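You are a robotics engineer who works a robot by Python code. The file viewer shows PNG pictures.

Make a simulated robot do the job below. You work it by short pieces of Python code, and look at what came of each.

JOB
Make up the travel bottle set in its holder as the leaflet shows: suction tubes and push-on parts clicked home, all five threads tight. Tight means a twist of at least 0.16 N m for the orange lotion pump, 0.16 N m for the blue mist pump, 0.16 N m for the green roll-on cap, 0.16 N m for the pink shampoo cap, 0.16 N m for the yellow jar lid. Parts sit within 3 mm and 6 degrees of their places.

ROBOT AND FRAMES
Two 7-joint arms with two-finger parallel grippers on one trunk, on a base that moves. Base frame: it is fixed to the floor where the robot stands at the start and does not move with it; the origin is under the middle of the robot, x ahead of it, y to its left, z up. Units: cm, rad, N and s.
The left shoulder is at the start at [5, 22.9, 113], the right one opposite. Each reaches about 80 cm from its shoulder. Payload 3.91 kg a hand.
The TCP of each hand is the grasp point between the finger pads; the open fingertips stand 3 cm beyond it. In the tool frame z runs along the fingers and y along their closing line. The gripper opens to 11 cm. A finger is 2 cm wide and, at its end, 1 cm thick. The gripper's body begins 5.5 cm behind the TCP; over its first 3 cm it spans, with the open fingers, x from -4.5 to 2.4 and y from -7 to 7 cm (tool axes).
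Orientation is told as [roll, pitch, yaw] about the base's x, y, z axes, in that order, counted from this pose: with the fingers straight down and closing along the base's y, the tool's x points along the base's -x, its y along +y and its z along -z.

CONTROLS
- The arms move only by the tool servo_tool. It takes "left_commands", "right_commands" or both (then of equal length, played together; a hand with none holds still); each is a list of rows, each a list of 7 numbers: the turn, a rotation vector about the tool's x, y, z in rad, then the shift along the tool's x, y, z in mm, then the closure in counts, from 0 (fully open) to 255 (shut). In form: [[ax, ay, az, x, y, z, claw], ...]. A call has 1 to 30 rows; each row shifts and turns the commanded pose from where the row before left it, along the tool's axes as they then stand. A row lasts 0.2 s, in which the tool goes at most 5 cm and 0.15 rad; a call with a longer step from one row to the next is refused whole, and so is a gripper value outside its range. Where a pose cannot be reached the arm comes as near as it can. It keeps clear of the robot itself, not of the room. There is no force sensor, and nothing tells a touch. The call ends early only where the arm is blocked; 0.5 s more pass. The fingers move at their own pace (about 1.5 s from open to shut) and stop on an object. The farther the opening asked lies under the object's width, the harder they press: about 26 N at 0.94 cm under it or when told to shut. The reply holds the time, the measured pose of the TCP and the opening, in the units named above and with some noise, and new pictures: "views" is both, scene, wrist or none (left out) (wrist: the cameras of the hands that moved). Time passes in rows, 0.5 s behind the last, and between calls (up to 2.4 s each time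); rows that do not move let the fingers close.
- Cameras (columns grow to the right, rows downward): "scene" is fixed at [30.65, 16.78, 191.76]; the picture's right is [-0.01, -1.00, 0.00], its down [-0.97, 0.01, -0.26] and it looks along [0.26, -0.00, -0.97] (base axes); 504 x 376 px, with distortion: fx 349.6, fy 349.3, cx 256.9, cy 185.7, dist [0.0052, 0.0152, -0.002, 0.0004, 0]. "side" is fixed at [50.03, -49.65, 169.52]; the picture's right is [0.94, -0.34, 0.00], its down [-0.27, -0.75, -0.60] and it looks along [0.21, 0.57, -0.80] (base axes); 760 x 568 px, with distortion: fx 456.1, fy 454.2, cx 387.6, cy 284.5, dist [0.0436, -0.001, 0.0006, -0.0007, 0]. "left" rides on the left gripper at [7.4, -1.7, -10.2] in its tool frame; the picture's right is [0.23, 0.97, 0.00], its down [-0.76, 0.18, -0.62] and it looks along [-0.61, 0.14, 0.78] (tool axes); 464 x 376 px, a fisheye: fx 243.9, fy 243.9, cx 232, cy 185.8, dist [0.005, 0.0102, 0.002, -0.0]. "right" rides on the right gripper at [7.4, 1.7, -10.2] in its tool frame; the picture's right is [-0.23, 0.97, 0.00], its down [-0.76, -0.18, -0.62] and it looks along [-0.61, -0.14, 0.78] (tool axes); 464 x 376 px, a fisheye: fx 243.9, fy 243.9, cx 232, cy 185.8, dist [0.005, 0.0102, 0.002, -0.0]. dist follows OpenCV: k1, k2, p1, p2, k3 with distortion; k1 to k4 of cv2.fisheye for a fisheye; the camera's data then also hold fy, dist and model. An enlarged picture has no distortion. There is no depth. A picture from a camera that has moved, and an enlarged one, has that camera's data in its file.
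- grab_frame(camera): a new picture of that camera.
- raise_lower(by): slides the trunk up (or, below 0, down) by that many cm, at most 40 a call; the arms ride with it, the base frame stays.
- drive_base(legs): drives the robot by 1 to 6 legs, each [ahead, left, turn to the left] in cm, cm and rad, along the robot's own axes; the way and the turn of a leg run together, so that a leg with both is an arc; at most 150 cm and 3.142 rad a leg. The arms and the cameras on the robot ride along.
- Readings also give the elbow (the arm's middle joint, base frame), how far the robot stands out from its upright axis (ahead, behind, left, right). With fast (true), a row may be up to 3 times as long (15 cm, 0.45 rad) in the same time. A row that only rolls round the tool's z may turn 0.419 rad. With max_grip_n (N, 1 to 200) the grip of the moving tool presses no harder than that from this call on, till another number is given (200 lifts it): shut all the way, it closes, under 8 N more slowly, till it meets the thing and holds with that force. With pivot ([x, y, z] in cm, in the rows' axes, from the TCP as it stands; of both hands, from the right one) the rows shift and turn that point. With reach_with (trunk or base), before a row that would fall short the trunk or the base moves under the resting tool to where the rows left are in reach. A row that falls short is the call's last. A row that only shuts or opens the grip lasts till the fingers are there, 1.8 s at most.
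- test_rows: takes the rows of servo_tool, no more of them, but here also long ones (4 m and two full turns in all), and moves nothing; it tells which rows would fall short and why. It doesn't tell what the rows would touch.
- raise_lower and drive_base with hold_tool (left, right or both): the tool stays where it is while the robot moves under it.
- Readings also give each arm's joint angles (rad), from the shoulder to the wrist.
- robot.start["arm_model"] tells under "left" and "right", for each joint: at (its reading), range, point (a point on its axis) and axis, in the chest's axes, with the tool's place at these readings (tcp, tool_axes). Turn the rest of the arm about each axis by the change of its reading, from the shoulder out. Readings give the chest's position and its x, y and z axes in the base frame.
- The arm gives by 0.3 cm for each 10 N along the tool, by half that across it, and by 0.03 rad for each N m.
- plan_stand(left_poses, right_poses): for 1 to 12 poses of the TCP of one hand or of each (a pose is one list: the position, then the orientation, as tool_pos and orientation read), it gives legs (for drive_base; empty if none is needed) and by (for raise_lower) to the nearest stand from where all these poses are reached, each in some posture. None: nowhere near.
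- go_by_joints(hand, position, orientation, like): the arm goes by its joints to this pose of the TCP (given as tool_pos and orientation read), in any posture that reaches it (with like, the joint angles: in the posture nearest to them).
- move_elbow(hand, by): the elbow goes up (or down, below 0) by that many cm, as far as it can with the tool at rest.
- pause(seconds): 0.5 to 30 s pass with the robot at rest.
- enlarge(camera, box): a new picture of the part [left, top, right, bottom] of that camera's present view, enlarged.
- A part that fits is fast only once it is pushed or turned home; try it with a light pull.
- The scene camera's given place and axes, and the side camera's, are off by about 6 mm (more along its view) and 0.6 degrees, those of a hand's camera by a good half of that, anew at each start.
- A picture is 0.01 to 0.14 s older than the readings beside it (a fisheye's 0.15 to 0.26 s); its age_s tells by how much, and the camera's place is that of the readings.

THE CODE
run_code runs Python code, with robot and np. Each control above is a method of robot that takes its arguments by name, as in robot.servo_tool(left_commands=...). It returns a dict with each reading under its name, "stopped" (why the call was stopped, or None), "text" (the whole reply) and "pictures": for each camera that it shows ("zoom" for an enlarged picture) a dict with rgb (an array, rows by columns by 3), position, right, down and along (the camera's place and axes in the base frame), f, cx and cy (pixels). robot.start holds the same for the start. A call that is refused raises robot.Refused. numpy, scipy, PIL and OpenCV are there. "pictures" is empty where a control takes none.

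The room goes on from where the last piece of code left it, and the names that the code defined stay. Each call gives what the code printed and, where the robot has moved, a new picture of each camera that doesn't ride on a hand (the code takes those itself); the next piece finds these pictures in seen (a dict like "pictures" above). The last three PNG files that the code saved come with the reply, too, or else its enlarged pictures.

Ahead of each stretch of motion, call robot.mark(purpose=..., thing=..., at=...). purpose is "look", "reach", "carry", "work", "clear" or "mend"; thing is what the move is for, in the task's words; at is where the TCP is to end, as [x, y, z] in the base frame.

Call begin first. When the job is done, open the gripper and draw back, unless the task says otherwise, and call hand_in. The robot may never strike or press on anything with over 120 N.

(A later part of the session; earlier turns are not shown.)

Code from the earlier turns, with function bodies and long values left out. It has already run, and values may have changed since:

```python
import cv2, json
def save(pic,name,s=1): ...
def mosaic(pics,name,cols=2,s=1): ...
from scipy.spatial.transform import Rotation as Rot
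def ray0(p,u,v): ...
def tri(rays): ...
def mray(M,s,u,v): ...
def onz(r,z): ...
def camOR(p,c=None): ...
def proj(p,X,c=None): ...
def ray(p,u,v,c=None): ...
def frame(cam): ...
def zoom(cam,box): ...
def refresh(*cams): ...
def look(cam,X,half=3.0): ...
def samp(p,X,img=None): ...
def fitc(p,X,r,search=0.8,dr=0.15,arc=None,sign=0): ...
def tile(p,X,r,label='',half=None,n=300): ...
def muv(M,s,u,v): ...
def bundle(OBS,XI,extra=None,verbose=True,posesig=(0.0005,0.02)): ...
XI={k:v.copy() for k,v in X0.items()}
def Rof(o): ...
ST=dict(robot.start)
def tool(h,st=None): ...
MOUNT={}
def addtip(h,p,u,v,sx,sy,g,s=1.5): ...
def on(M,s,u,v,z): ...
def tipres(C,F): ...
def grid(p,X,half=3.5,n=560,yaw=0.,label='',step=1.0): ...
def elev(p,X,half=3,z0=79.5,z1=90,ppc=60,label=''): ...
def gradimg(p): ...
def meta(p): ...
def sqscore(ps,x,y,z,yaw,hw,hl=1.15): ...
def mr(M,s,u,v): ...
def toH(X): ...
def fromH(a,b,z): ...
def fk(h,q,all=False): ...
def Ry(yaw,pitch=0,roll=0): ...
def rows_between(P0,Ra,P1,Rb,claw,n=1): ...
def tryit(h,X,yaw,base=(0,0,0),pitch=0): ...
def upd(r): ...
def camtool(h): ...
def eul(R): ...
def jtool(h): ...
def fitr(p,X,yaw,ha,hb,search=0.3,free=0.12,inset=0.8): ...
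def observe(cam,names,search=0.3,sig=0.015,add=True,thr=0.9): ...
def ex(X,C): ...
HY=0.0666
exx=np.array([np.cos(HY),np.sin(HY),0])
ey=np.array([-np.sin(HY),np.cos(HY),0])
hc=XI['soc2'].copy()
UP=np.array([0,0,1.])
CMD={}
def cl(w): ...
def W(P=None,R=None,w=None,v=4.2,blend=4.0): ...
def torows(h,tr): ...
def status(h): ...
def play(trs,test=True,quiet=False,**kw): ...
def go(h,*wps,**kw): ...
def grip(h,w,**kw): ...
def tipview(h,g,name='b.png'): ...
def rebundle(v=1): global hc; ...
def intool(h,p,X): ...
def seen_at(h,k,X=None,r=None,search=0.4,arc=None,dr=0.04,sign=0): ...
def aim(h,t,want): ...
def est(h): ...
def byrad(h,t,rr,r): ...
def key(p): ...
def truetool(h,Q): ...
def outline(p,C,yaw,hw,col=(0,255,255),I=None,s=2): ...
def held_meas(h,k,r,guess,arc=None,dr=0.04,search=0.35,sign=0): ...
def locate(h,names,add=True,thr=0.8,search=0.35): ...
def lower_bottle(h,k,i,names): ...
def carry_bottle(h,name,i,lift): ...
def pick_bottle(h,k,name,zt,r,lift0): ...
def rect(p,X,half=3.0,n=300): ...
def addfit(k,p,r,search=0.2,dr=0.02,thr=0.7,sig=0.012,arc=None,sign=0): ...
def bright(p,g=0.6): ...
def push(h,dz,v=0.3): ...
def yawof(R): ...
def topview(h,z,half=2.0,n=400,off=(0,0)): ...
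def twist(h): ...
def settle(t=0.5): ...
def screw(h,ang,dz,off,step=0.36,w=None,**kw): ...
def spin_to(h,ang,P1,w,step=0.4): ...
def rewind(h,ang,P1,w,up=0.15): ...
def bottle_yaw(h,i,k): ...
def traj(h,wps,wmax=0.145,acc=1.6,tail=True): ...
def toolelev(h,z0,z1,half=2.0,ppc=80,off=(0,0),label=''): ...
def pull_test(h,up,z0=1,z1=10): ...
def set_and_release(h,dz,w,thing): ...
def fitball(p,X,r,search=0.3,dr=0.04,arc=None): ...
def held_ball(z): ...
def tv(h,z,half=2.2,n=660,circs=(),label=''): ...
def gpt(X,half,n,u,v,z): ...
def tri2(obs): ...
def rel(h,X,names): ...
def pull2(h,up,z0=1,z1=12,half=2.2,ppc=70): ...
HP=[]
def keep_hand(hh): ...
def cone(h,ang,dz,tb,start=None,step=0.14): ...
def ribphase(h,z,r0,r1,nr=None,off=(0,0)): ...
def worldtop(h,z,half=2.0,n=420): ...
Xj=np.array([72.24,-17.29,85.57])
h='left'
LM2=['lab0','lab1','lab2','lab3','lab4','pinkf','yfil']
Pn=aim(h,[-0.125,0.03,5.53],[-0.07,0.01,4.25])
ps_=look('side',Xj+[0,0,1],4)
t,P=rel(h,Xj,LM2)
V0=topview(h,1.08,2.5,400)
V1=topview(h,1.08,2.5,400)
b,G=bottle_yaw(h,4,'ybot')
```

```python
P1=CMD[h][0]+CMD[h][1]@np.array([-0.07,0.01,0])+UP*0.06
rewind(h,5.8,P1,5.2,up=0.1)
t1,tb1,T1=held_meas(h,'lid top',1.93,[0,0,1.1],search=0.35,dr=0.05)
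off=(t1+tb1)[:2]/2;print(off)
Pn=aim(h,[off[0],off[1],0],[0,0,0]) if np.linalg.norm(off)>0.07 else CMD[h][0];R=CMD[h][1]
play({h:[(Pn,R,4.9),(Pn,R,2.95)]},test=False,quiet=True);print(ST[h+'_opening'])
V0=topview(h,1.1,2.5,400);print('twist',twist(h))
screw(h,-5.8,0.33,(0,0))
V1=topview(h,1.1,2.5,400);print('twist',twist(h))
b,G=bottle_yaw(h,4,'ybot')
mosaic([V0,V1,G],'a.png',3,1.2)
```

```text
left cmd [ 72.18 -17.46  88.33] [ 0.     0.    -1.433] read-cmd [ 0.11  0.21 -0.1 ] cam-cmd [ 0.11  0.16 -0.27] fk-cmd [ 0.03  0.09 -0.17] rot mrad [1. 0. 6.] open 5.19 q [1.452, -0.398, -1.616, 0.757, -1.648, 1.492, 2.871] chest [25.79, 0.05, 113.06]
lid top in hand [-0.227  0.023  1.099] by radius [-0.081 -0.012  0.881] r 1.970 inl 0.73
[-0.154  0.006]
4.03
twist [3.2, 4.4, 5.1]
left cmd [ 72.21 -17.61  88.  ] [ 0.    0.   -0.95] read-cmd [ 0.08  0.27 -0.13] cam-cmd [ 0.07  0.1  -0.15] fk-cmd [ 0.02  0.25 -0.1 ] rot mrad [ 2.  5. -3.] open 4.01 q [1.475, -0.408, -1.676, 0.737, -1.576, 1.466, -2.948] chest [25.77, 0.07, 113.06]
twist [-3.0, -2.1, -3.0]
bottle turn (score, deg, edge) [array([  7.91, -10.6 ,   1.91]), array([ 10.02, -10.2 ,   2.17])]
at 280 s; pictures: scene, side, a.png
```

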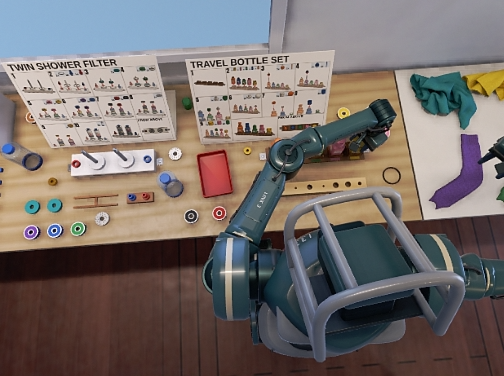

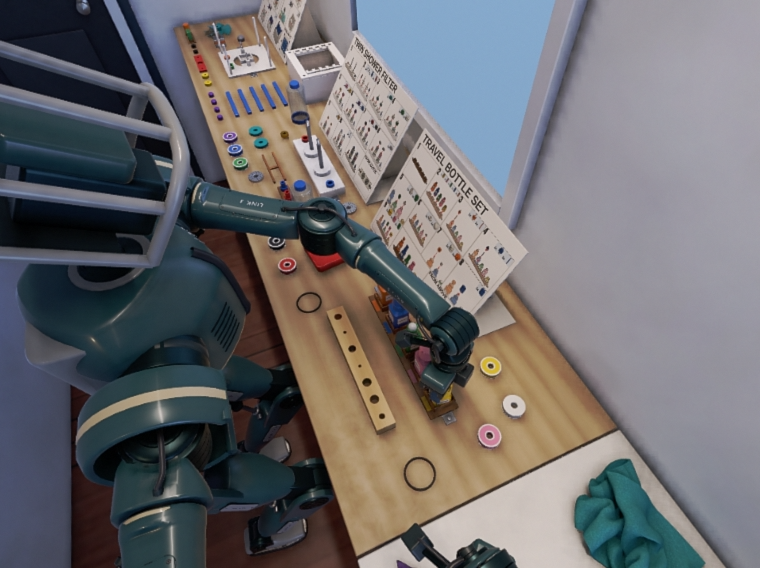

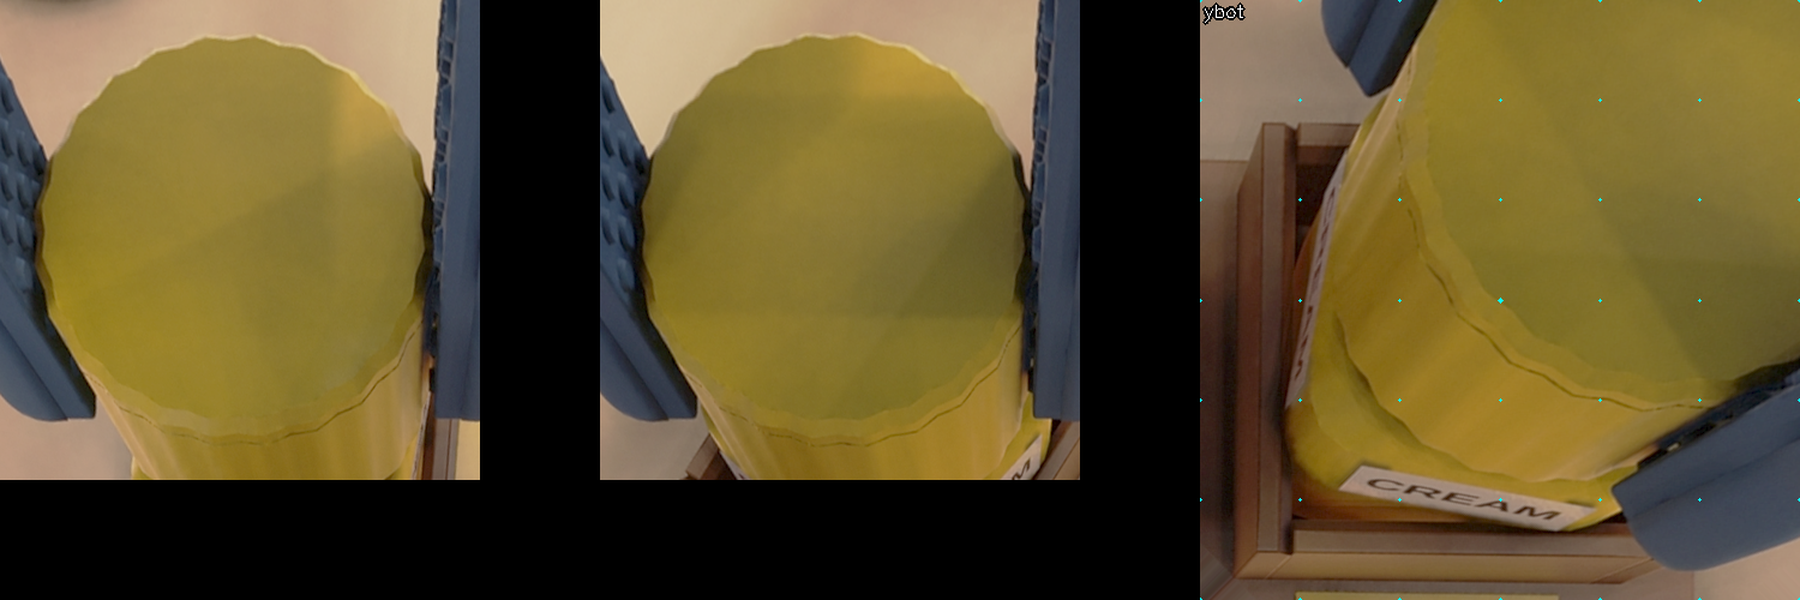

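```python
P1=CMD[h][0]+UP*0.2
rewind(h,5.6,P1,5.2,up=0.15)
t1,tb1,T1=held_meas(h,'lid top',1.95,[0,0,1.1],search=0.35,dr=0.05)
off=(t1+tb1)[:2]/2;print(off)
Pn=aim(h,[off[0],off[1],0],[0,0,0]) if np.linalg.norm(off)>0.07 else CMD[h][0];R=CMD[h][1]
play({h:[(Pn,R,4.9),(Pn,R,2.95)]},test=False,quiet=True);print(ST[h+'_opening'])
V0=topview(h,1.1,2.5,400);print('twist',twist(h))
screw(h,-1.4,0.12,(0,0),step=0.28)
V1=topview(h,1.1,2.5,400);print('twist',twist(h))
b,G=bottle_yaw(h,4,'ybot');keep_hand('left')
mosaic([V0,V1,G],'b.png',3,1.2)
```

```text
left cmd [ 72.21 -17.61  88.2 ] [ 0.     0.    -1.633] read-cmd [ 0.16  0.12 -0.07] cam-cmd [ 0.09  0.09 -0.12] fk-cmd [ 0.12  0.19 -0.1 ] rot mrad [ 2. -0.  5.] open 5.22 q [1.477, -0.408, -1.653, 0.738, -1.599, 1.478, 2.663] chest [25.69, 0.07, 112.71]
lid top in hand [ 0.049 -0.178  1.101] by radius [ 0.051 -0.179  1.097] r 1.951 inl 0.68
[ 0.05  -0.179]
4.0
twist [5.2, 6.0, 4.7]
left cmd [ 72.04 -17.55  88.08] [ 0.     0.    -3.033] read-cmd [0.03 0.26 0.01] cam-cmd [ 0.05  0.28 -0.06] fk-cmd [ 0.05  0.32 -0.08] rot mrad [ 4.  2. 11.] open 4.07 q [1.48, -0.4, -1.663, 0.754, -1.585, 1.477, 1.276] chest [25.67, 0.09, 112.71]
twist [11.2, 12.9, 12.3]
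bottle turn (score, deg, edge) [array([ 10.79, -11.  ,   2.08])]
at 286 s; pictures: scene, side, b.png
```

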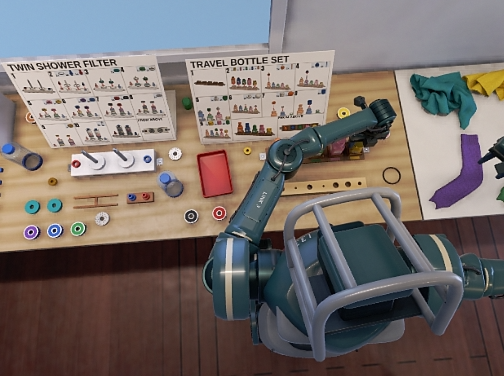

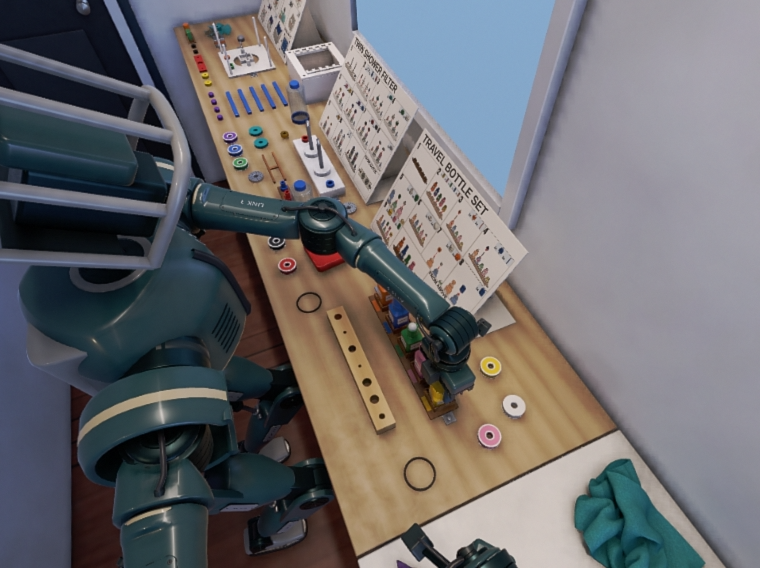

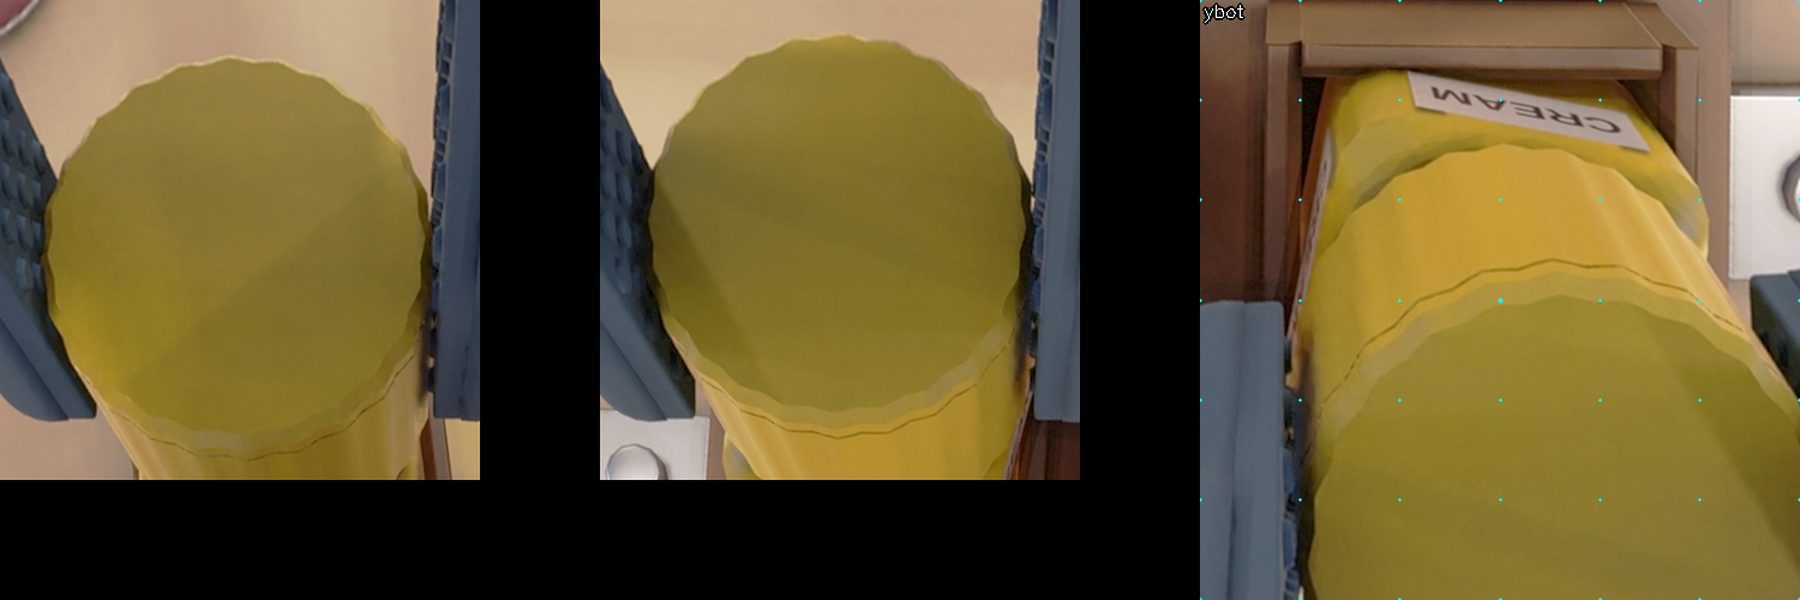

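```python
V1=topview(h,1.1,2.5,420);W1=worldtop(h,1.1,2.5)
screw(h,-0.13,0.0,(0,0),step=0.1)
V2=topview(h,1.1,2.5,420);W2=worldtop(h,1.1,2.5);print('twist',twist(h))
mosaic([V1,V2,W1,W2],'c.png',2,1.4)
```

```text
left cmd [ 72.04 -17.55  88.08] [0.   0.   3.12] read-cmd [0.01 0.22 0.01] cam-cmd [ 0.22  0.2  -0.13] fk-cmd [ 0.09  0.28 -0.03] rot mrad [ 5.  3. 15.] open 4.01 q [1.482, -0.401, -1.665, 0.754, -1.585, 1.475, 1.15] chest [25.67, 0.09, 112.71]
twist [15.0, 14.1, 15.2]
at 287 s; pictures: scene, side, c.png
```

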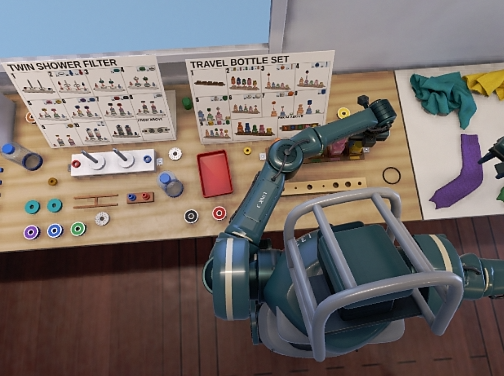

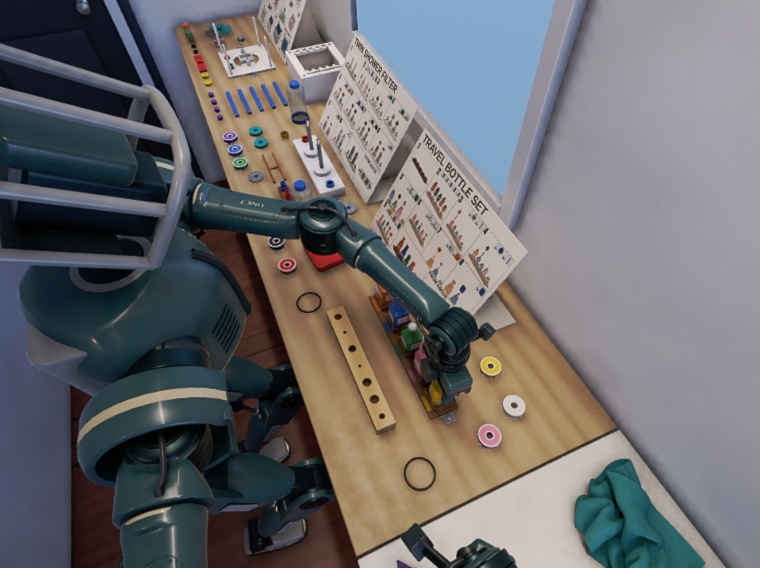

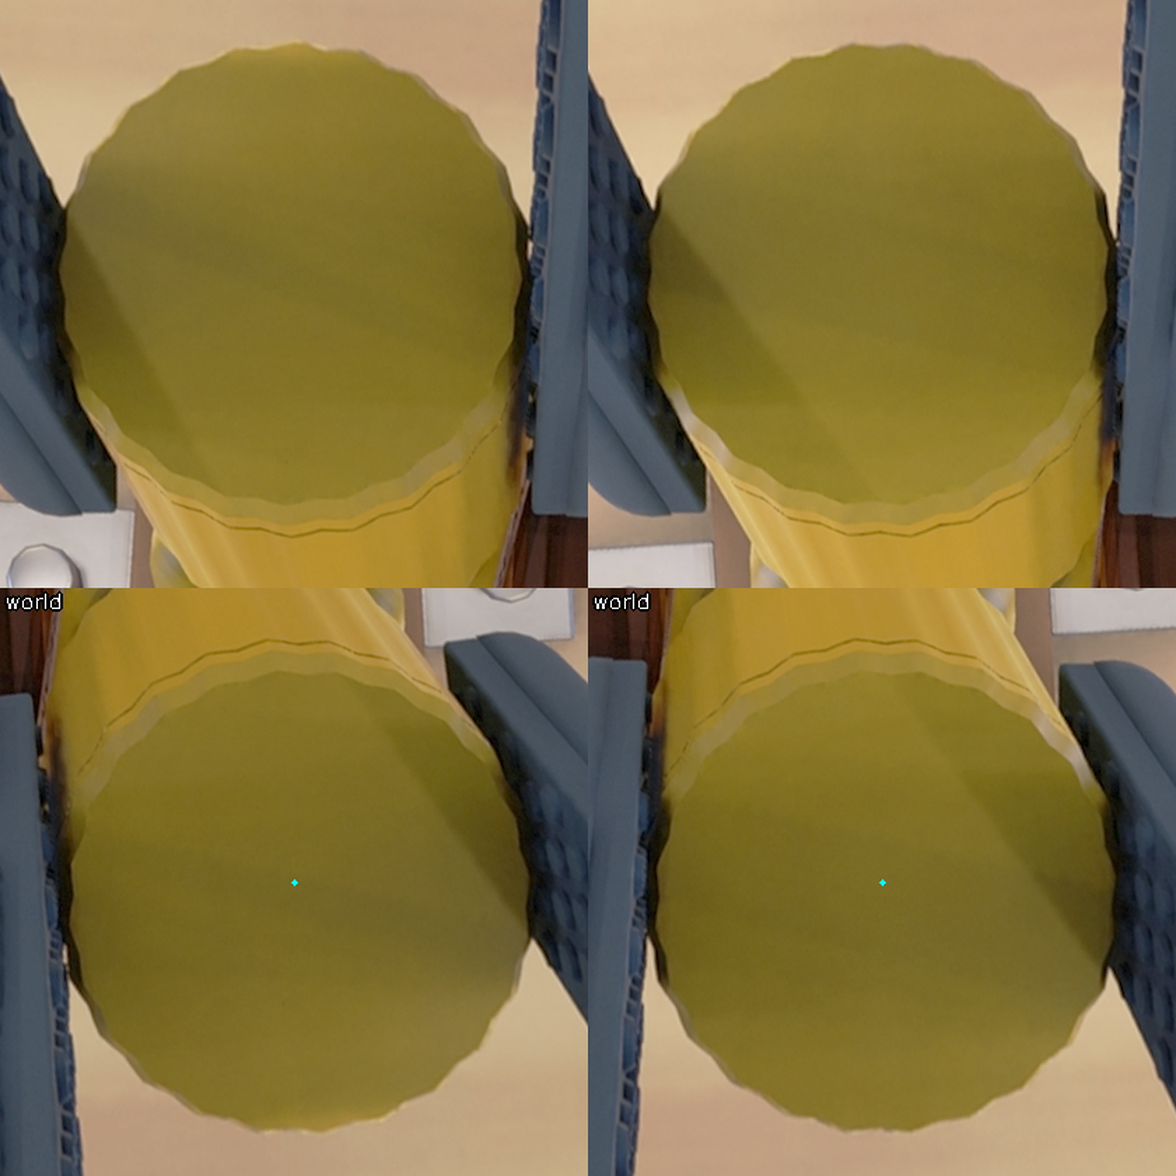

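```python
screw(h,0.195,-0.15,(-0.08,0),step=0.11)
b,G=bottle_yaw(h,4,'ybot');keep_hand('left')
P,R=est(h);print('lid in holder',toH(P+R@np.array([-0.08,0,0])),'socket',toH(XI['soc4']))
mosaic([G,bright(grid(look(h,XI['soc4'],4),XI['soc4'],3.5,500,HY,'rim')),bright(grid(look('side',XI['soc4'],4),XI['soc4'],3.5,500,HY,'rim'))],'a.png',3)
```

```text
left cmd [ 72.04 -17.54  88.23] [ 0.     0.    -2.968] read-cmd [0.09 0.07 0.02] cam-cmd [ 0.13  0.08 -0.07] fk-cmd [ 0.03  0.21 -0.07] rot mrad [ 5.  2. -2.] open 4.03 q [1.484, -0.401, -1.663, 0.756, -1.583, 1.478, 1.332] chest [25.69, 0.06, 112.71]
bottle turn (score, deg, edge) [array([10.87,  0.2 ,  2.14])]
lid in holder [ -0.134 -13.339  88.183] socket [ -0.003 -13.179  82.192]
at 288 s; pictures: scene, side, a.png
```

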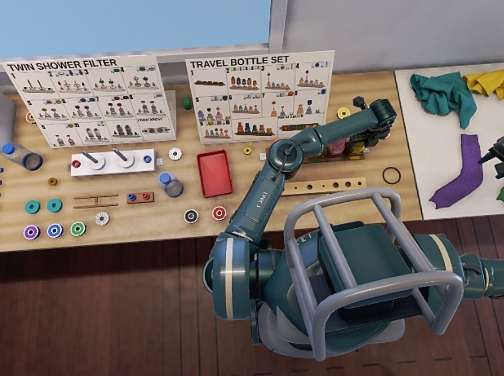

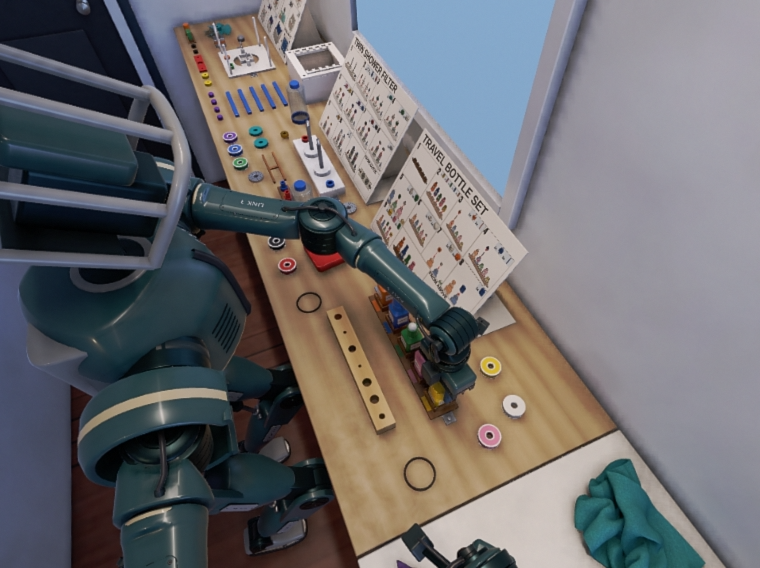

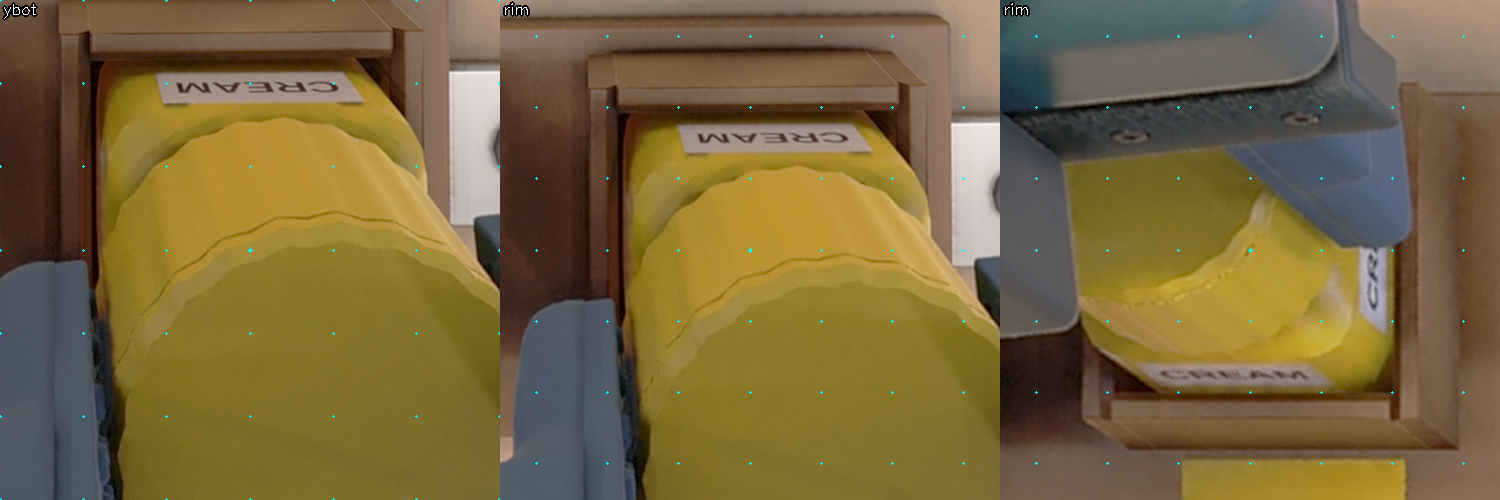

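```python
def boxedges(x,y,z):
    V=np.array([[a,b,c] for a in x for b in y for c in z],float);return [(V[i],V[j]) for i in range(8) for j in range(i+1,8) if bin(i^j).count('1')==1]
def cyledges(r,z,c=(0,0)):
    A=np.linspace(0,2*np.pi,25);E=[]
    for zz in z: E+=[(np.array([c[0]+r*np.cos(a),c[1]+r*np.sin(a),zz]),np.array([c[0]+r*np.cos(b),c[1]+r*np.sin(b),zz])) for a,b in zip(A[:-1],A[1:])]
    return E
def camedges(hh,s=1.2,back=1.2):
    t,Rm=MOUNT[hh];return [(t+Rm@a,t+Rm@b) for a,b in boxedges((-s,s),(-s,s),(-back-s,-back+s))]
def overlay(e,parts,S=1.6):
    hh,c,p,P,R,w=e;I=cv2.resize(bright(p['rgb']),None,fx=S,fy=S,interpolation=cv2.INTER_CUBIC)
    for E,col in parts:
        for a,b in E:
            u=(proj(p,np.array([P+R@a,P+R@b]))+0.5)*S-0.5;cv2.line(I,tuple((u[0]*16).round().astype(int)),tuple((u[1]*16).round().astype(int)),col,1,cv2.LINE_AA,4)
    return I
print([(i,e[0],e[1],round(eul(e[4])[2],2),e[2]['rgb'].shape) for i,e in enumerate(HP)])
def model(hh):
    return [(boxedges((-2.3,2.3),(-5.5,5.5),(-5.5,-9.5)),(0,255,255)),(boxedges((-4.5,-2.3),(-2,2),(-5.5,-8.5)),(255,255,0)),(cyledges(3.2,(-9.5,-12)),(255,0,255)),(camedges(hh),(0,255,0))]
sel=[e for e in HP if e[0]=='left' and e[1]=='side']
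mosaic([overlay(e,model('left'),1.55) for e in sel[:4]],'b.png',2)
```

```text
[(0, 'left', 'scene', np.float64(-2.38), (376, 504, 3)), (1, 'left', 'side', np.float64(-2.38), (568, 760, 3)), (2, 'right', 'scene', np.float64(0.95), (376, 504, 3)), (3, 'right', 'side', np.float64(0.95), (568, 760, 3)), (4, 'left', 'scene', np.float64(-1.48), (376, 504, 3)), (5, 'left', 'side', np.float64(-1.48), (568, 760, 3)), (6, 'left', 'scene', np.float64(-0.95), (376, 504, 3)), (7, 'left', 'side', np.float64(-0.95), (568, 760, 3)), (8, 'left', 'scene', np.float64(-3.02), (376, 504, 3)), (9, 'left', 'side', np.float64(-3.02), (568, 760, 3)), (10, 'left', 'scene', np.float64(-2.97), (376, 504, 3)), (11, 'left', 'side', np.float64(-2.97), (568, 760, 3))]
at 288 s; pictures: none, as the robot has not moved
```

```python
_mos=mosaic
def mosaic(pics,name,cols=2,s=1):
    ims=[p['rgb'] if isinstance(p,dict) else p for p in pics];hh=max(i.shape[0] for i in ims);ww=max(i.shape[1] for i in ims);rows=(len(ims)+cols-1)//cols
    _mos(ims,name,cols,min(s,1990/(cols*ww),1990/(rows*hh)))
def crop(I): 
    w=I.shape[1];hh=I.shape[0];return I[:,(w-hh)//2:(w+hh)//2]
mosaic([crop(overlay(e,model('left'),1.7)) for e in sel[:4]],'c.png',2)
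```

```text
at 288 s; pictures: c.png
```

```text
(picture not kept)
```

```python
def wover(p,segs,S=1.0):
    I=cv2.resize(bright(p['rgb']),None,fx=S,fy=S,interpolation=cv2.INTER_CUBIC)
    for E,col in segs:
        for a,b in E:
            n=max(2,int(np.linalg.norm(np.array(a)-b)/0.7)+1)
            for q in np.linspace(a,b,n):
                u=(proj(p,q)+0.5)*S-0.5
                if np.all(np.abs(u)<5000): cv2.circle(I,tuple((u*16).round().astype(int)),14,col,-1,cv2.LINE_AA,4)
    return I
PAN={'t':dict(a0=5.65,a1=20.55,b=38.1,sg=-1),'f':dict(a0=8.05,a1=22.9,b=46.4,sg=1)}
def panedges():
    E=[]
    for k,q in PAN.items():
        A=fromH(q['a0'],q['b'],80.2);B=fromH(q['a1'],q['b'],106.3);E+=[(A,B),(A,A+ey*q['sg']*12),(B,B+ey*q['sg']*12)]
    return E
GC=fromH(20.5,42.05,79.85)
def capedges(C=None,r=1.5,hh=3.3,rt=1.12,ht=3.7):
    C=GC if C is None else C;return [(C+a,C+b) for a,b in cyledges(r,(0,hh))+cyledges(rt,(ht,))]
pS1=look('scene',fromH(18,42,100),8);pS2=look('scene',fromH(13,42,83),8);pD1=look('side',fromH(18,42,100),10);pD2=look('side',fromH(10,42,84),10)
SG=[(panedges(),(0,255,255)),(capedges(),(255,255,0))]
mosaic([crop(wover(p,SG,s)) for p,s in((pS1,2.3),(pS2,2.3),(pD1,1.53),(pD2,1.53))],'a.png',2)
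```

```text
at 288 s; pictures: a.png
```

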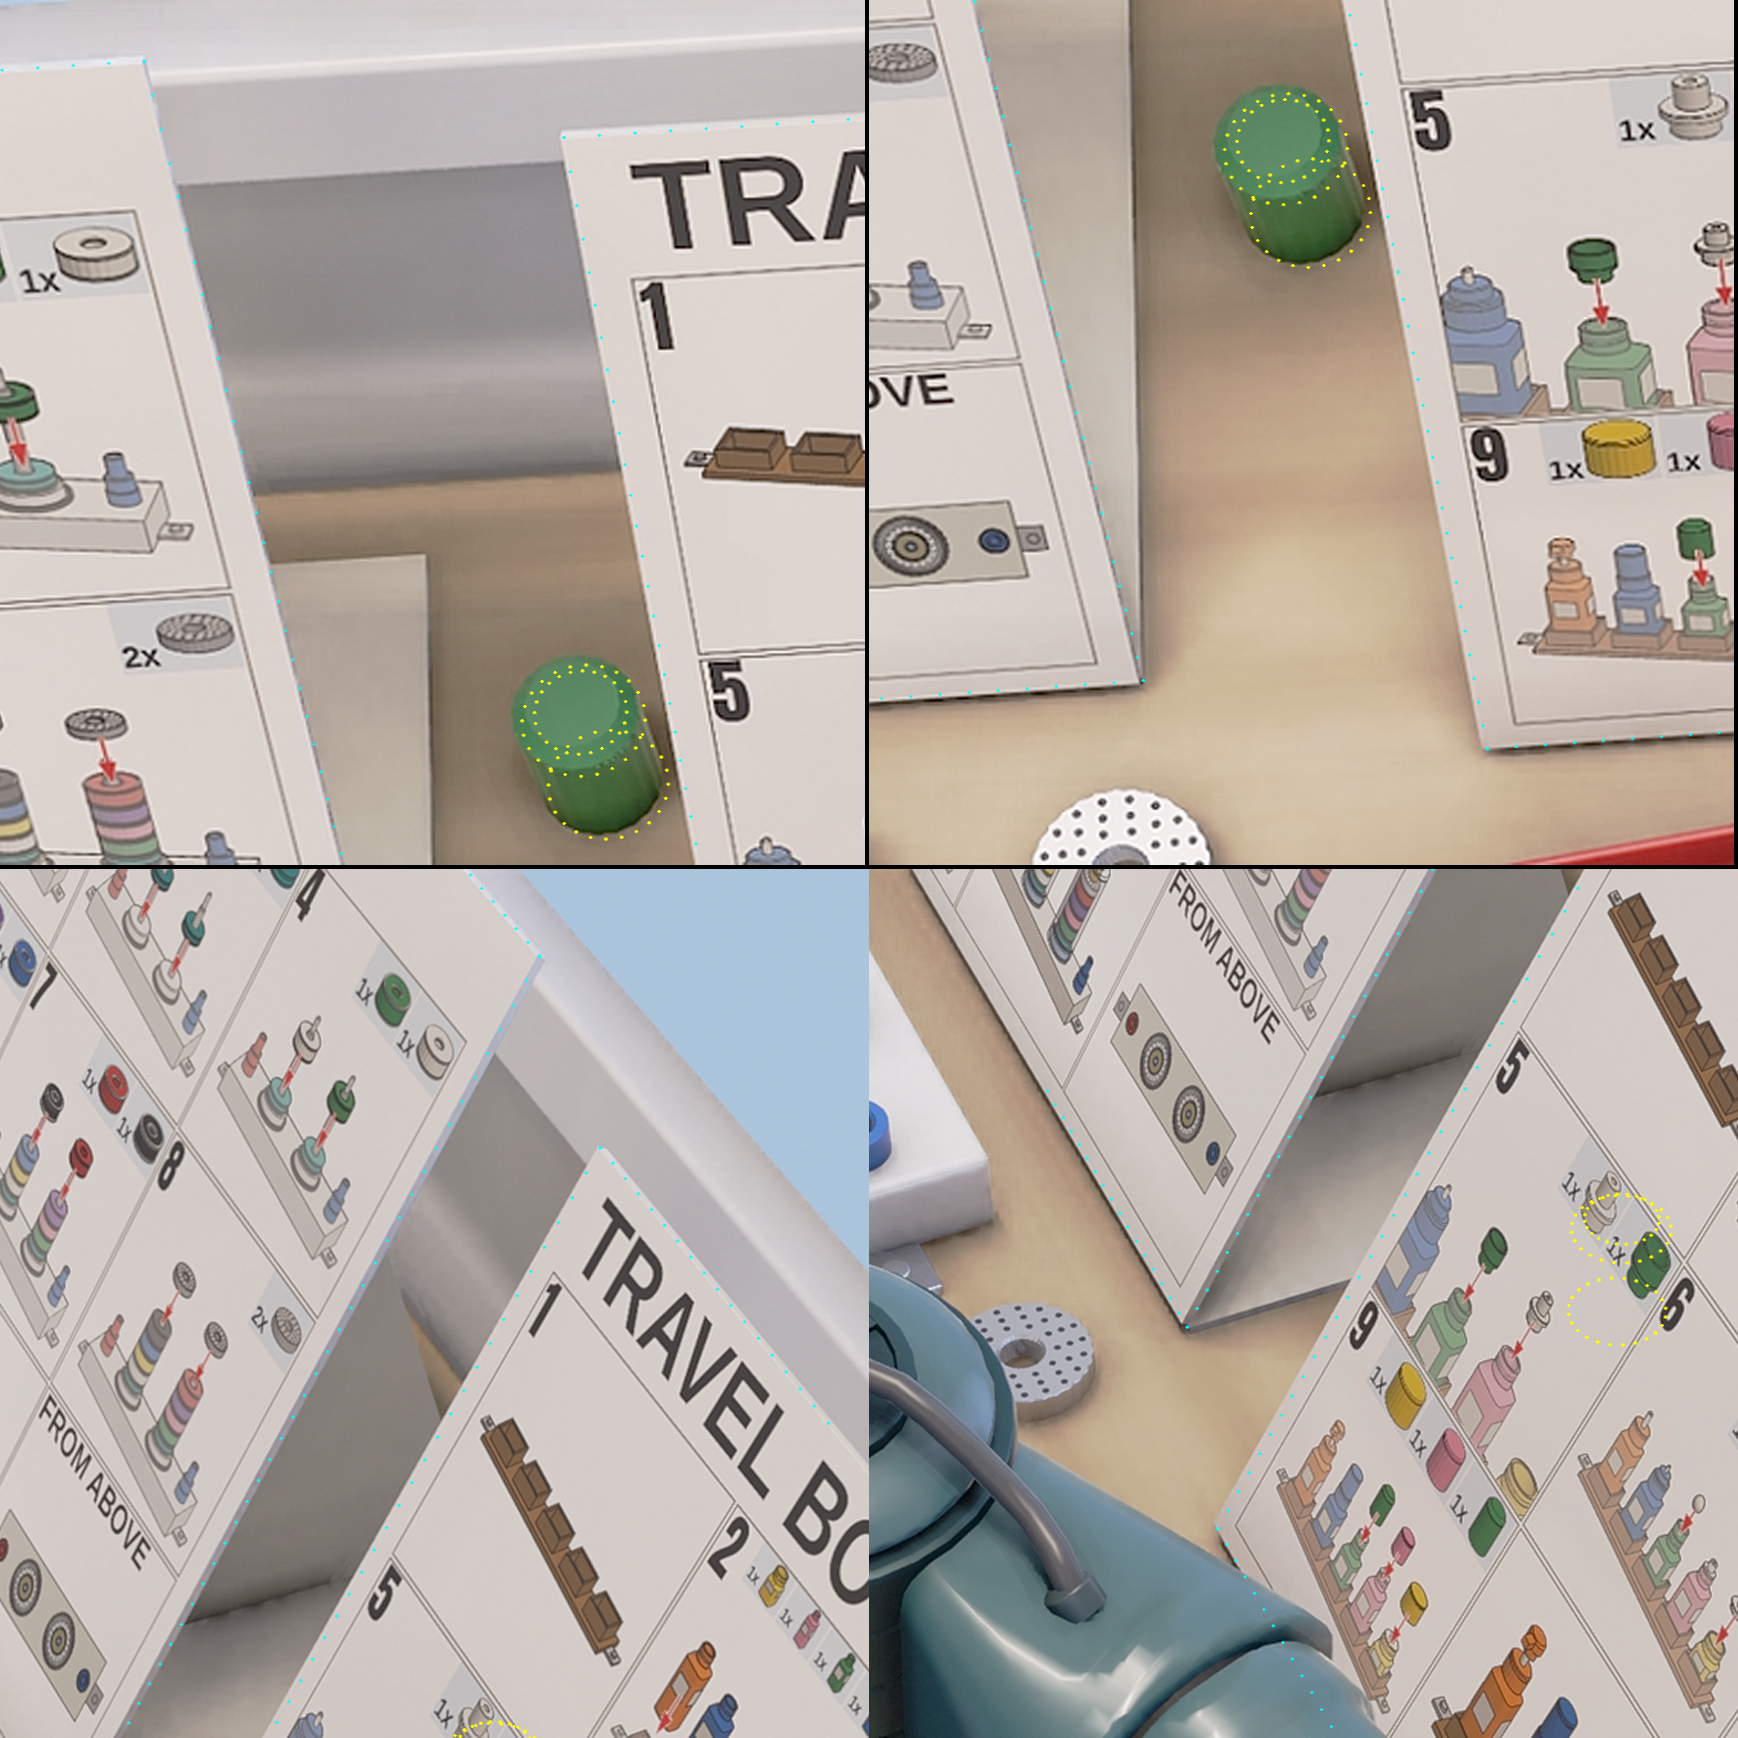

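```python
p=look('scene',GC+[0,0,2],3.2)
Yt,rt,inl,_=fitc(p,GC+[0,0,3.7],1.12,0.5,0.08);print('top',toH(Yt),rt,inl)
Ym,rm,inl,_=fitc(p,GC+[0,0,3.3],1.5,0.5,0.08);print('mid',toH(Ym),rm,inl)
Yb,rb,inl,_=fitc(p,GC,1.5,0.5,0.04,arc=(130,270));print('bottom',toH(Yb),rb,inl)
mosaic([tile(p,Yt,rt,'top',None,400),tile(p,Ym,rm,'mid',None,400),tile(p,Yb,rb,'bot',None,400)],'b.png',3)
PAN['t']['b']=38.2
def surf(x,y,z,st=0.25):
    g=[np.linspace(a,b,max(2,int(abs(b-a)/st)+2)) for a,b in(x,y,z)];M=np.stack(np.meshgrid(*g,indexing='ij'),-1);m=np.zeros(M.shape[:3],bool);m[[0,-1]]=1;m[:,[0,-1]]=1;m[:,:,[0,-1]]=1;return M[m]
def cylp(r,z0,z1,st=0.25):
    A=np.linspace(0,2*np.pi,int(2*np.pi*r/st),endpoint=False);out=[np.stack([r*np.cos(A),r*np.sin(A),np.full_like(A,z)],1) for z in np.linspace(z0,z1,int(abs(z1-z0)/st)+2)]
    for f in(0.9,0.8,0.7): out.append(np.stack([f*r*np.cos(A),f*r*np.sin(A),np.full_like(A,z0)],1))
    return np.vstack(out)
tC,RC=MOUNT['left'];cc=tC+RC@np.array([0,0,-1.2])
sph=np.random.RandomState(0).randn(1500,3);sph/=np.linalg.norm(sph,axis=1)[:,None]
s0=np.array([2.6,-0.6,-10.0]);strut=np.vstack([s0+(cc-s0)*f+0.65*sph[:60] for f in np.linspace(0,1,20)])
HAND={'body':surf((-2.35,2.4),(-5.5,5.5),(-5.5,-9.5),0.3),'motor':surf((-4.5,-2.3),(-1.75,1.75),(-5.6,-8.9)),'neck':np.vstack([cylp(3.1,-9.5,-10.8),cylp(3.55,-10.8,-14.5)]),
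      'wrist':np.array([0,0,-19])+5.5*sph,'cam':surf((-1.2,1.2),(-1.2,1.2),(-1.2,1.2))@RC.T+cc,'strut':strut}
def fingers(w): return np.vstack([surf((-0.96,0.96),(s*w/2,s*(w/2+0.95)),(1,3)) for s in(1,-1)]+[surf((-1.15,1.15),(s*w/2,s*(w/2+1.45)),(1,-5.5),0.4) for s in(1,-1)])
MH=np.array([exx,ey,UP]);h0=np.array([hc[0],hc[1],0])
def boxd(Q,lo,hi):
    d=np.maximum(lo-Q,Q-hi);return np.linalg.norm(np.maximum(d,0),axis=-1)+np.minimum(d.max(-1),0)
BELL=toH([59.1,42.8,0])
def obst(X):
    Q=(X-h0)@MH.T;out={}
    for k,q in PAN.items():
        L=np.hypot(q['a1']-q['a0'],26.1);sa,sz=(q['a1']-q['a0'])/L,26.1/L;da,dz=Q[:,0]-q['a0'],Q[:,2]-80.2
        Z=np.stack([da*sa+dz*sz,da*sz-dz*sa,(Q[:,1]-q['b'])*q['sg']],1);out[k]=boxd(Z,np.array([-0.3,-0.1,0]),np.array([L,0.3,42])).min()
    out['bell']=np.maximum(np.hypot(Q[:,0]-BELL[0],Q[:,1]-BELL[1])-3,Q[:,2]-92.8).min()
    return out
def clear(P,R,w=4.6,parts=None):
    res={}
    for k,V in list(HAND.items())+[('fing',FG)]:
        for kk,d in obst(P+V@R.T).items(): res[k+'-'+kk]=d
    return res
FG=fingers(4.6)
def Rslot(th,psi,phi=0):
    "left hand leaning by th, heading psi off the slot, camera to the left"
    d=np.array([np.sin(th),0,-np.cos(th)]);x=np.array([0,1.,0]);R=np.stack([x,np.cross(d,x),d],1)
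    return Rot.from_rotvec([0,0,HY+psi]).as_matrix()@R@Rot.from_rotvec([0,0,phi]).as_matrix()
def gpose(th,psi,C,xo=0,hf=None,phi=0):
    R=Rslot(th,psi,phi);e=np.array([np.cos(HY+psi),np.sin(HY+psi),0]);hf=0.35+(0.95+0.3)*np.sin(th)-0.1 if hf is None else hf
    F=C-e*1.52+UP*hf;B=C+e*1.52+UP*3.35;w=(B-F)@R[:,1];ov=(F-B)@R[:,2]
    return F+R[:,1]*w/2-R[:,2]*3+R[:,0]*xo,R,w,ov
GC=fromH(*toH(Ym)[:2],79.85)
for th in(27,30,33):
  for psi in(0,-2,-4):
    P,R,w,ov=gpose(np.radians(th),np.radians(psi),GC);c=clear(P,R);s=sorted(c.items(),key=lambda kv:kv[1])[:4]
    print(th,psi,'w %.2f ov %.2f'%(w,ov),[(k,round(float(v),2)) for k,v in s])
```

```text
top [20.728 42.266 83.55 ] 1.1505825495000443 0.9791666666666666
mid [20.721 42.258 83.15 ] 1.5402266229769874 0.90625
bottom [20.63  42.236 79.85 ] 1.529186431841035 0.9444444444444444
27 0 w 3.86 ov 0.88 [('cam-f', 0.19), ('strut-f', 0.4), ('neck-t', 0.51), ('neck-f', 0.82)]
27 -2 w 3.86 ov 0.88 [('cam-f', -0.08), ('strut-f', 0.21), ('neck-f', 0.61), ('neck-t', 0.74)]
27 -4 w 3.86 ov 0.88 [('cam-f', -0.18), ('strut-f', 0.05), ('neck-f', 0.41), ('neck-t', 0.96)]
30 0 w 3.87 ov 0.62 [('neck-t', 0.51), ('cam-f', 0.61), ('strut-f', 0.81), ('motor-t', 1.02)]
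30 -2 w 3.87 ov 0.62 [('cam-f', 0.35), ('strut-f', 0.63), ('neck-t', 0.75), ('neck-f', 0.85)]
30 -4 w 3.87 ov 0.62 [('cam-f', 0.07), ('strut-f', 0.45), ('neck-f', 0.63), ('motor-t', 0.77)]
33 0 w 3.87 ov 0.37 [('neck-t', 0.51), ('motor-t', 0.69), ('cam-f', 1.01), ('neck-f', 1.18)]
33 -2 w 3.87 ov 0.37 [('motor-t', 0.56), ('cam-f', 0.74), ('neck-t', 0.77), ('neck-f', 0.95)]
33 -4 w 3.87 ov 0.37 [('motor-t', 0.45), ('cam-f', 0.47), ('neck-f', 0.71), ('strut-f', 0.84)]
at 288 s; pictures: b.png
```

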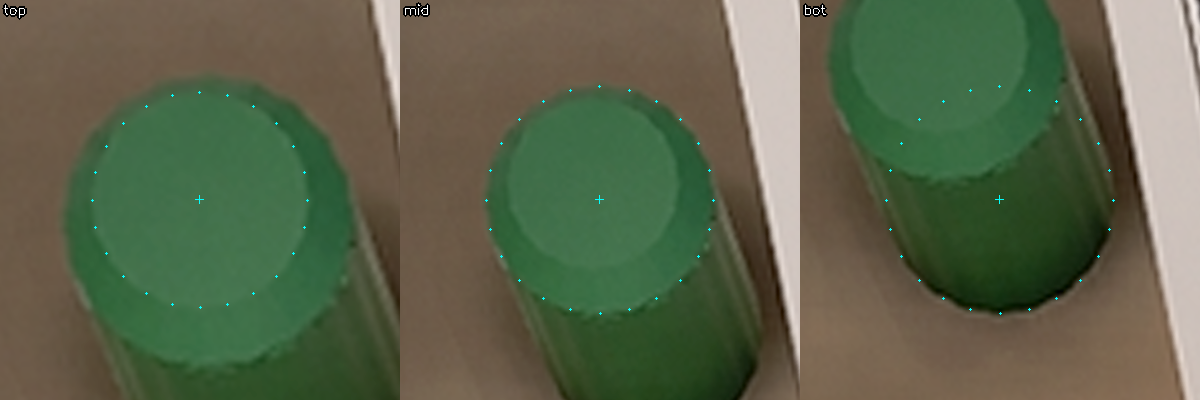

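```python
GC=fromH(20.63,42.24,79.85);HC=3.45
def gpose(th,psi,C,xo=0,hf=None,phi=0):
    R=Rslot(th,psi,phi);e=R[:,1]*[1,1,0];e/=np.linalg.norm(e);hf=0.25+(0.95+0.3)*np.sin(th)+abs(0.96*R[2,0]) if hf is None else hf
    F=C-e*1.53+UP*hf;B=C+e*1.53+UP*HC;w=(B-F)@R[:,1];ov=(F-B)@R[:,2];xm=((F+B)/2-F)@R[:,0]
    return F+R[:,1]*w/2-R[:,2]*3+R[:,0]*(xo+xm),R,w,ov
def mc(P,R): return min(clear(P,R).values())
def bestpath(P,R,S):
    out=[]
    for s in S:
        lim=0.25 if s<0.3 else 1.6;B=np.arange(-0.2,lim,0.1);v=[mc(P-R[:,2]*s+ey*b,R) for b in B];i=int(np.argmax(np.minimum(v,1.0)-0.02*np.abs(B)));out.append((s,round(float(B[i]),1),round(float(v[i]),2)))
    return out
for th in(28,30):
  for psi in(0,-2,-4):
    for phi in(-8,-4,0,4):
      P,R,w,ov=gpose(np.radians(th),np.radians(psi),GC,0.1,phi=np.radians(phi));c=clear(P,R);s=sorted(c.items(),key=lambda kv:kv[1])[:3]
      bp=bestpath(P,R,(0.7,1.4,2.1,3))
      print(th,psi,phi,'ov %.2f'%ov,[(k,round(float(v),2)) for k,v in s],bp)
```

```text
28 0 -8 ov 0.83 [('neck-t', 0.59), ('neck-f', 0.9), ('strut-f', 0.91)] [(0.7, 0.3, 0.8), (1.4, 0.8, 0.39), (2.1, 0.8, 0.24), (3, 0.7, 0.14)]
28 0 -4 ov 0.85 [('neck-t', 0.59), ('cam-f', 0.74), ('strut-f', 0.74)] [(0.7, 0.3, 0.74), (1.4, 0.9, 0.46), (2.1, 0.9, 0.43), (3, 0.9, 0.38)]
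28 0 0 ov 0.87 [('cam-f', 0.4), ('strut-f', 0.57), ('neck-t', 0.59)] [(0.7, 0.1, 0.6), (1.4, 1.0, 0.55), (2.1, 1.0, 0.64), (3, 1.0, 0.64)]
28 0 4 ov 0.85 [('cam-f', 0.09), ('strut-f', 0.44), ('neck-t', 0.59)] [(0.7, 0.6, 0.52), (1.4, 0.8, 0.55), (2.1, 0.9, 0.55), (3, 1.0, 0.55)]
28 -2 -8 ov 0.83 [('neck-f', 0.69), ('strut-f', 0.73), ('cam-f', 0.81)] [(0.7, 0.0, 0.76), (1.4, 0.7, 0.39), (2.1, 0.6, 0.29), (3, 0.6, 0.23)]
28 -2 -4 ov 0.85 [('cam-f', 0.48), ('strut-f', 0.57), ('neck-f', 0.68)] [(0.7, 0.0, 0.62), (1.4, 0.8, 0.52), (2.1, 0.7, 0.49), (3, 0.7, 0.49)]
28 -2 0 ov 0.87 [('cam-f', 0.13), ('strut-f', 0.41), ('neck-f', 0.67)] [(0.7, 0.3, 0.51), (1.4, 0.7, 0.57), (2.1, 0.8, 0.6), (3, 0.8, 0.63)]
28 -2 4 ov 0.85 [('cam-f', -0.17), ('strut-f', 0.28), ('neck-f', 0.68)] [(0.7, 0.3, 0.42), (1.4, 0.5, 0.49), (2.1, 0.6, 0.48), (3, 0.8, 0.5)]
28 -4 -8 ov 0.83 [('neck-f', 0.48), ('strut-f', 0.54), ('cam-f', 0.54)] [(0.7, 0.0, 0.64), (1.4, 0.5, 0.44), (2.1, 0.5, 0.37), (3, 0.4, 0.35)]
28 -4 -4 ov 0.85 [('cam-f', 0.2), ('strut-f', 0.38), ('neck-f', 0.47)] [(0.7, 0.1, 0.51), (1.4, 0.5, 0.53), (2.1, 0.6, 0.56), (3, 0.5, 0.55)]
28 -4 0 ov 0.87 [('cam-f', -0.14), ('strut-f', 0.23), ('neck-f', 0.46)] [(0.7, 0.2, 0.45), (1.4, 0.4, 0.55), (2.1, 0.5, 0.6), (3, 0.6, 0.59)]
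28 -4 4 ov 0.85 [('cam-f', -0.2), ('strut-f', 0.11), ('neck-f', 0.47)] [(0.7, 0.0, 0.14), (1.4, 0.3, 0.47), (2.1, 0.4, 0.49), (3, 0.6, 0.45)]
30 0 -8 ov 0.66 [('neck-t', 0.59), ('neck-f', 1.0), ('body-t', 1.05)] [(0.7, 0.5, 0.63), (1.4, 0.8, 0.24), (2.1, 0.7, 0.14), (3, 0.7, 0.14)]
30 0 -4 ov 0.68 [('neck-t', 0.59), ('neck-f', 1.0), ('cam-f', 1.0)] [(0.7, 0.8, 0.54), (1.4, 0.9, 0.43), (2.1, 0.9, 0.4), (3, 0.9, 0.38)]
30 0 0 ov 0.70 [('neck-t', 0.59), ('cam-f', 0.68), ('strut-f', 0.85)] [(0.7, 0.8, 0.53), (1.4, 1.0, 0.64), (2.1, 1.0, 0.64), (3, 1.0, 0.64)]
30 0 4 ov 0.68 [('cam-f', 0.39), ('neck-t', 0.59), ('strut-f', 0.72)] [(0.7, 0.7, 0.51), (1.4, 0.8, 0.51), (2.1, 0.9, 0.53), (3, 1.0, 0.53)]
30 -2 -8 ov 0.66 [('neck-f', 0.79), ('neck-t', 0.83), ('strut-f', 0.98)] [(0.7, 0.5, 0.53), (1.4, 0.6, 0.3), (2.1, 0.6, 0.24), (3, 0.6, 0.22)]
30 -2 -4 ov 0.68 [('cam-f', 0.74), ('neck-f', 0.78), ('neck-t', 0.83)] [(0.7, 0.6, 0.5), (1.4, 0.7, 0.5), (2.1, 0.7, 0.5), (3, 0.7, 0.49)]
30 -2 0 ov 0.70 [('cam-f', 0.41), ('strut-f', 0.68), ('neck-f', 0.78)] [(0.7, 0.6, 0.48), (1.4, 0.7, 0.6), (2.1, 0.8, 0.6), (3, 0.8, 0.63)]
30 -2 4 ov 0.68 [('cam-f', 0.12), ('strut-f', 0.55), ('motor-t', 0.66)] [(0.7, 0.5, 0.48), (1.4, 0.6, 0.49), (2.1, 0.7, 0.5), (3, 0.8, 0.54)]
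30 -4 -8 ov 0.66 [('neck-f', 0.57), ('cam-f', 0.79), ('strut-f', 0.8)] [(0.7, 0.4, 0.45), (1.4, 0.5, 0.38), (2.1, 0.4, 0.36), (3, 0.4, 0.32)]
30 -4 -4 ov 0.68 [('cam-f', 0.47), ('neck-f', 0.56), ('strut-f', 0.65)] [(0.7, 0.4, 0.44), (1.4, 0.5, 0.56), (2.1, 0.5, 0.56), (3, 0.5, 0.57)]
30 -4 0 ov 0.70 [('cam-f', 0.14), ('strut-f', 0.5), ('neck-f', 0.56)] [(0.7, 0.3, 0.49), (1.4, 0.5, 0.58), (2.1, 0.5, 0.59), (3, 0.6, 0.6)]
30 -4 4 ov 0.68 [('cam-f', -0.15), ('strut-f', 0.39), ('neck-f', 0.57)] [(0.7, 0.2, 0.45), (1.4, 0.3, 0.47), (2.1, 0.4, 0.44), (3, 0.6, 0.49)]
at 288 s; pictures: none, as the robot has not moved
```

```python
TH=np.radians(29)
PG,RG,wG,ovG=gpose(TH,0,GC,0.1);print('grasp',toH(PG),wG,ovG,eul(RG))
hov=PG-RG[:,2]*18-ey*0.3-[0.05,0.12,0]
C0=list(CMD[h]);Pc_=C0[0]+exx*0.11+ey*0.13
pre=[(C0[0]+(Pc_-C0[0])*0.6,C0[1],C0[2]),(Pc_-UP*0.05,C0[1],C0[2]),(Pc_-UP*0.12,C0[1],C0[2]),(Pc_-UP*0.12,C0[1],C0[2]),(Pc_-UP*0.12,C0[1],5.2)]
CMD[h]=list(pre[-1])
Rm1=Rot.from_rotvec(-ey*TH*0.3).as_matrix()@Ry(3.9);Rm2=Rot.from_rotvec(-ey*TH*0.9).as_matrix()@Ry(4.65)
tr=traj(h,[W(Pc_+[-0.2,0.5,10],Ry(3.4),blend=3.5),W([70,6,100.5],Rm1,4.8,blend=8),W([72.5,33,101],Rm2,4.6,blend=6),W(hov,RG,4.6,v=3)]);CMD[h]=C0
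print(len(tr),[round(float(min(clear(P,R).values())),1) for P,R,w in tr])
tops={k:XI[k+'_in'][:2] for k in('obot','bbot','gbot','pbot')};zt={'obot':92.6,'bbot':92.1,'gbot':89.5,'pbot':90.8}
allp=np.vstack(list(HAND.values())+[fingers(5.2)])
def botclear(P,R,pts=allp):
    X=P+pts@R.T;return min(np.maximum(np.linalg.norm(X[:,:2]-tops[k],axis=1)-np.where(X[:,2]>87.3,1.6,2.0),X[:,2]-zt[k]).min() for k in tops)
print([round(float(botclear(P,R)),1) for P,R,w in tr])
print(robot.test_rows(left_commands=torows(h,pre+tr)[:30])['text'])
P,R=tool(h);print(robot.test_rows(left_commands=torows(h,tr[1::2]+[tr[-1],(PG,RG,4.6),(PG-exx*13+UP*1.3,RG,4.6)]))['text'])
```

```text
grasp [19.366 42.34  84.283] 3.9339266287805756 0.7852355647945183 [ 0.506  0.    -1.504]
21 [8.5, 9.4, 10.9, 12.0, 12.4, 11.3, 11.1, 11.2, 11.0, 10.7, 10.2, 9.6, 9.0, 8.5, 8.0, 6.9, 5.5, 3.5, 2.9, 3.0, 3.0]
[1.1, 0.9, 1.2, 4.2, 4.9, 4.7, 4.2, 4.1, 4.3, 4.3, 4.3, 5.7, 8.5, 12.4, 13.5, 16.7, 19.3, 21.2, 21.9, 22.1, 22.1]
every row is in reach
every row is in reach
at 288 s; pictures: scene, side
```

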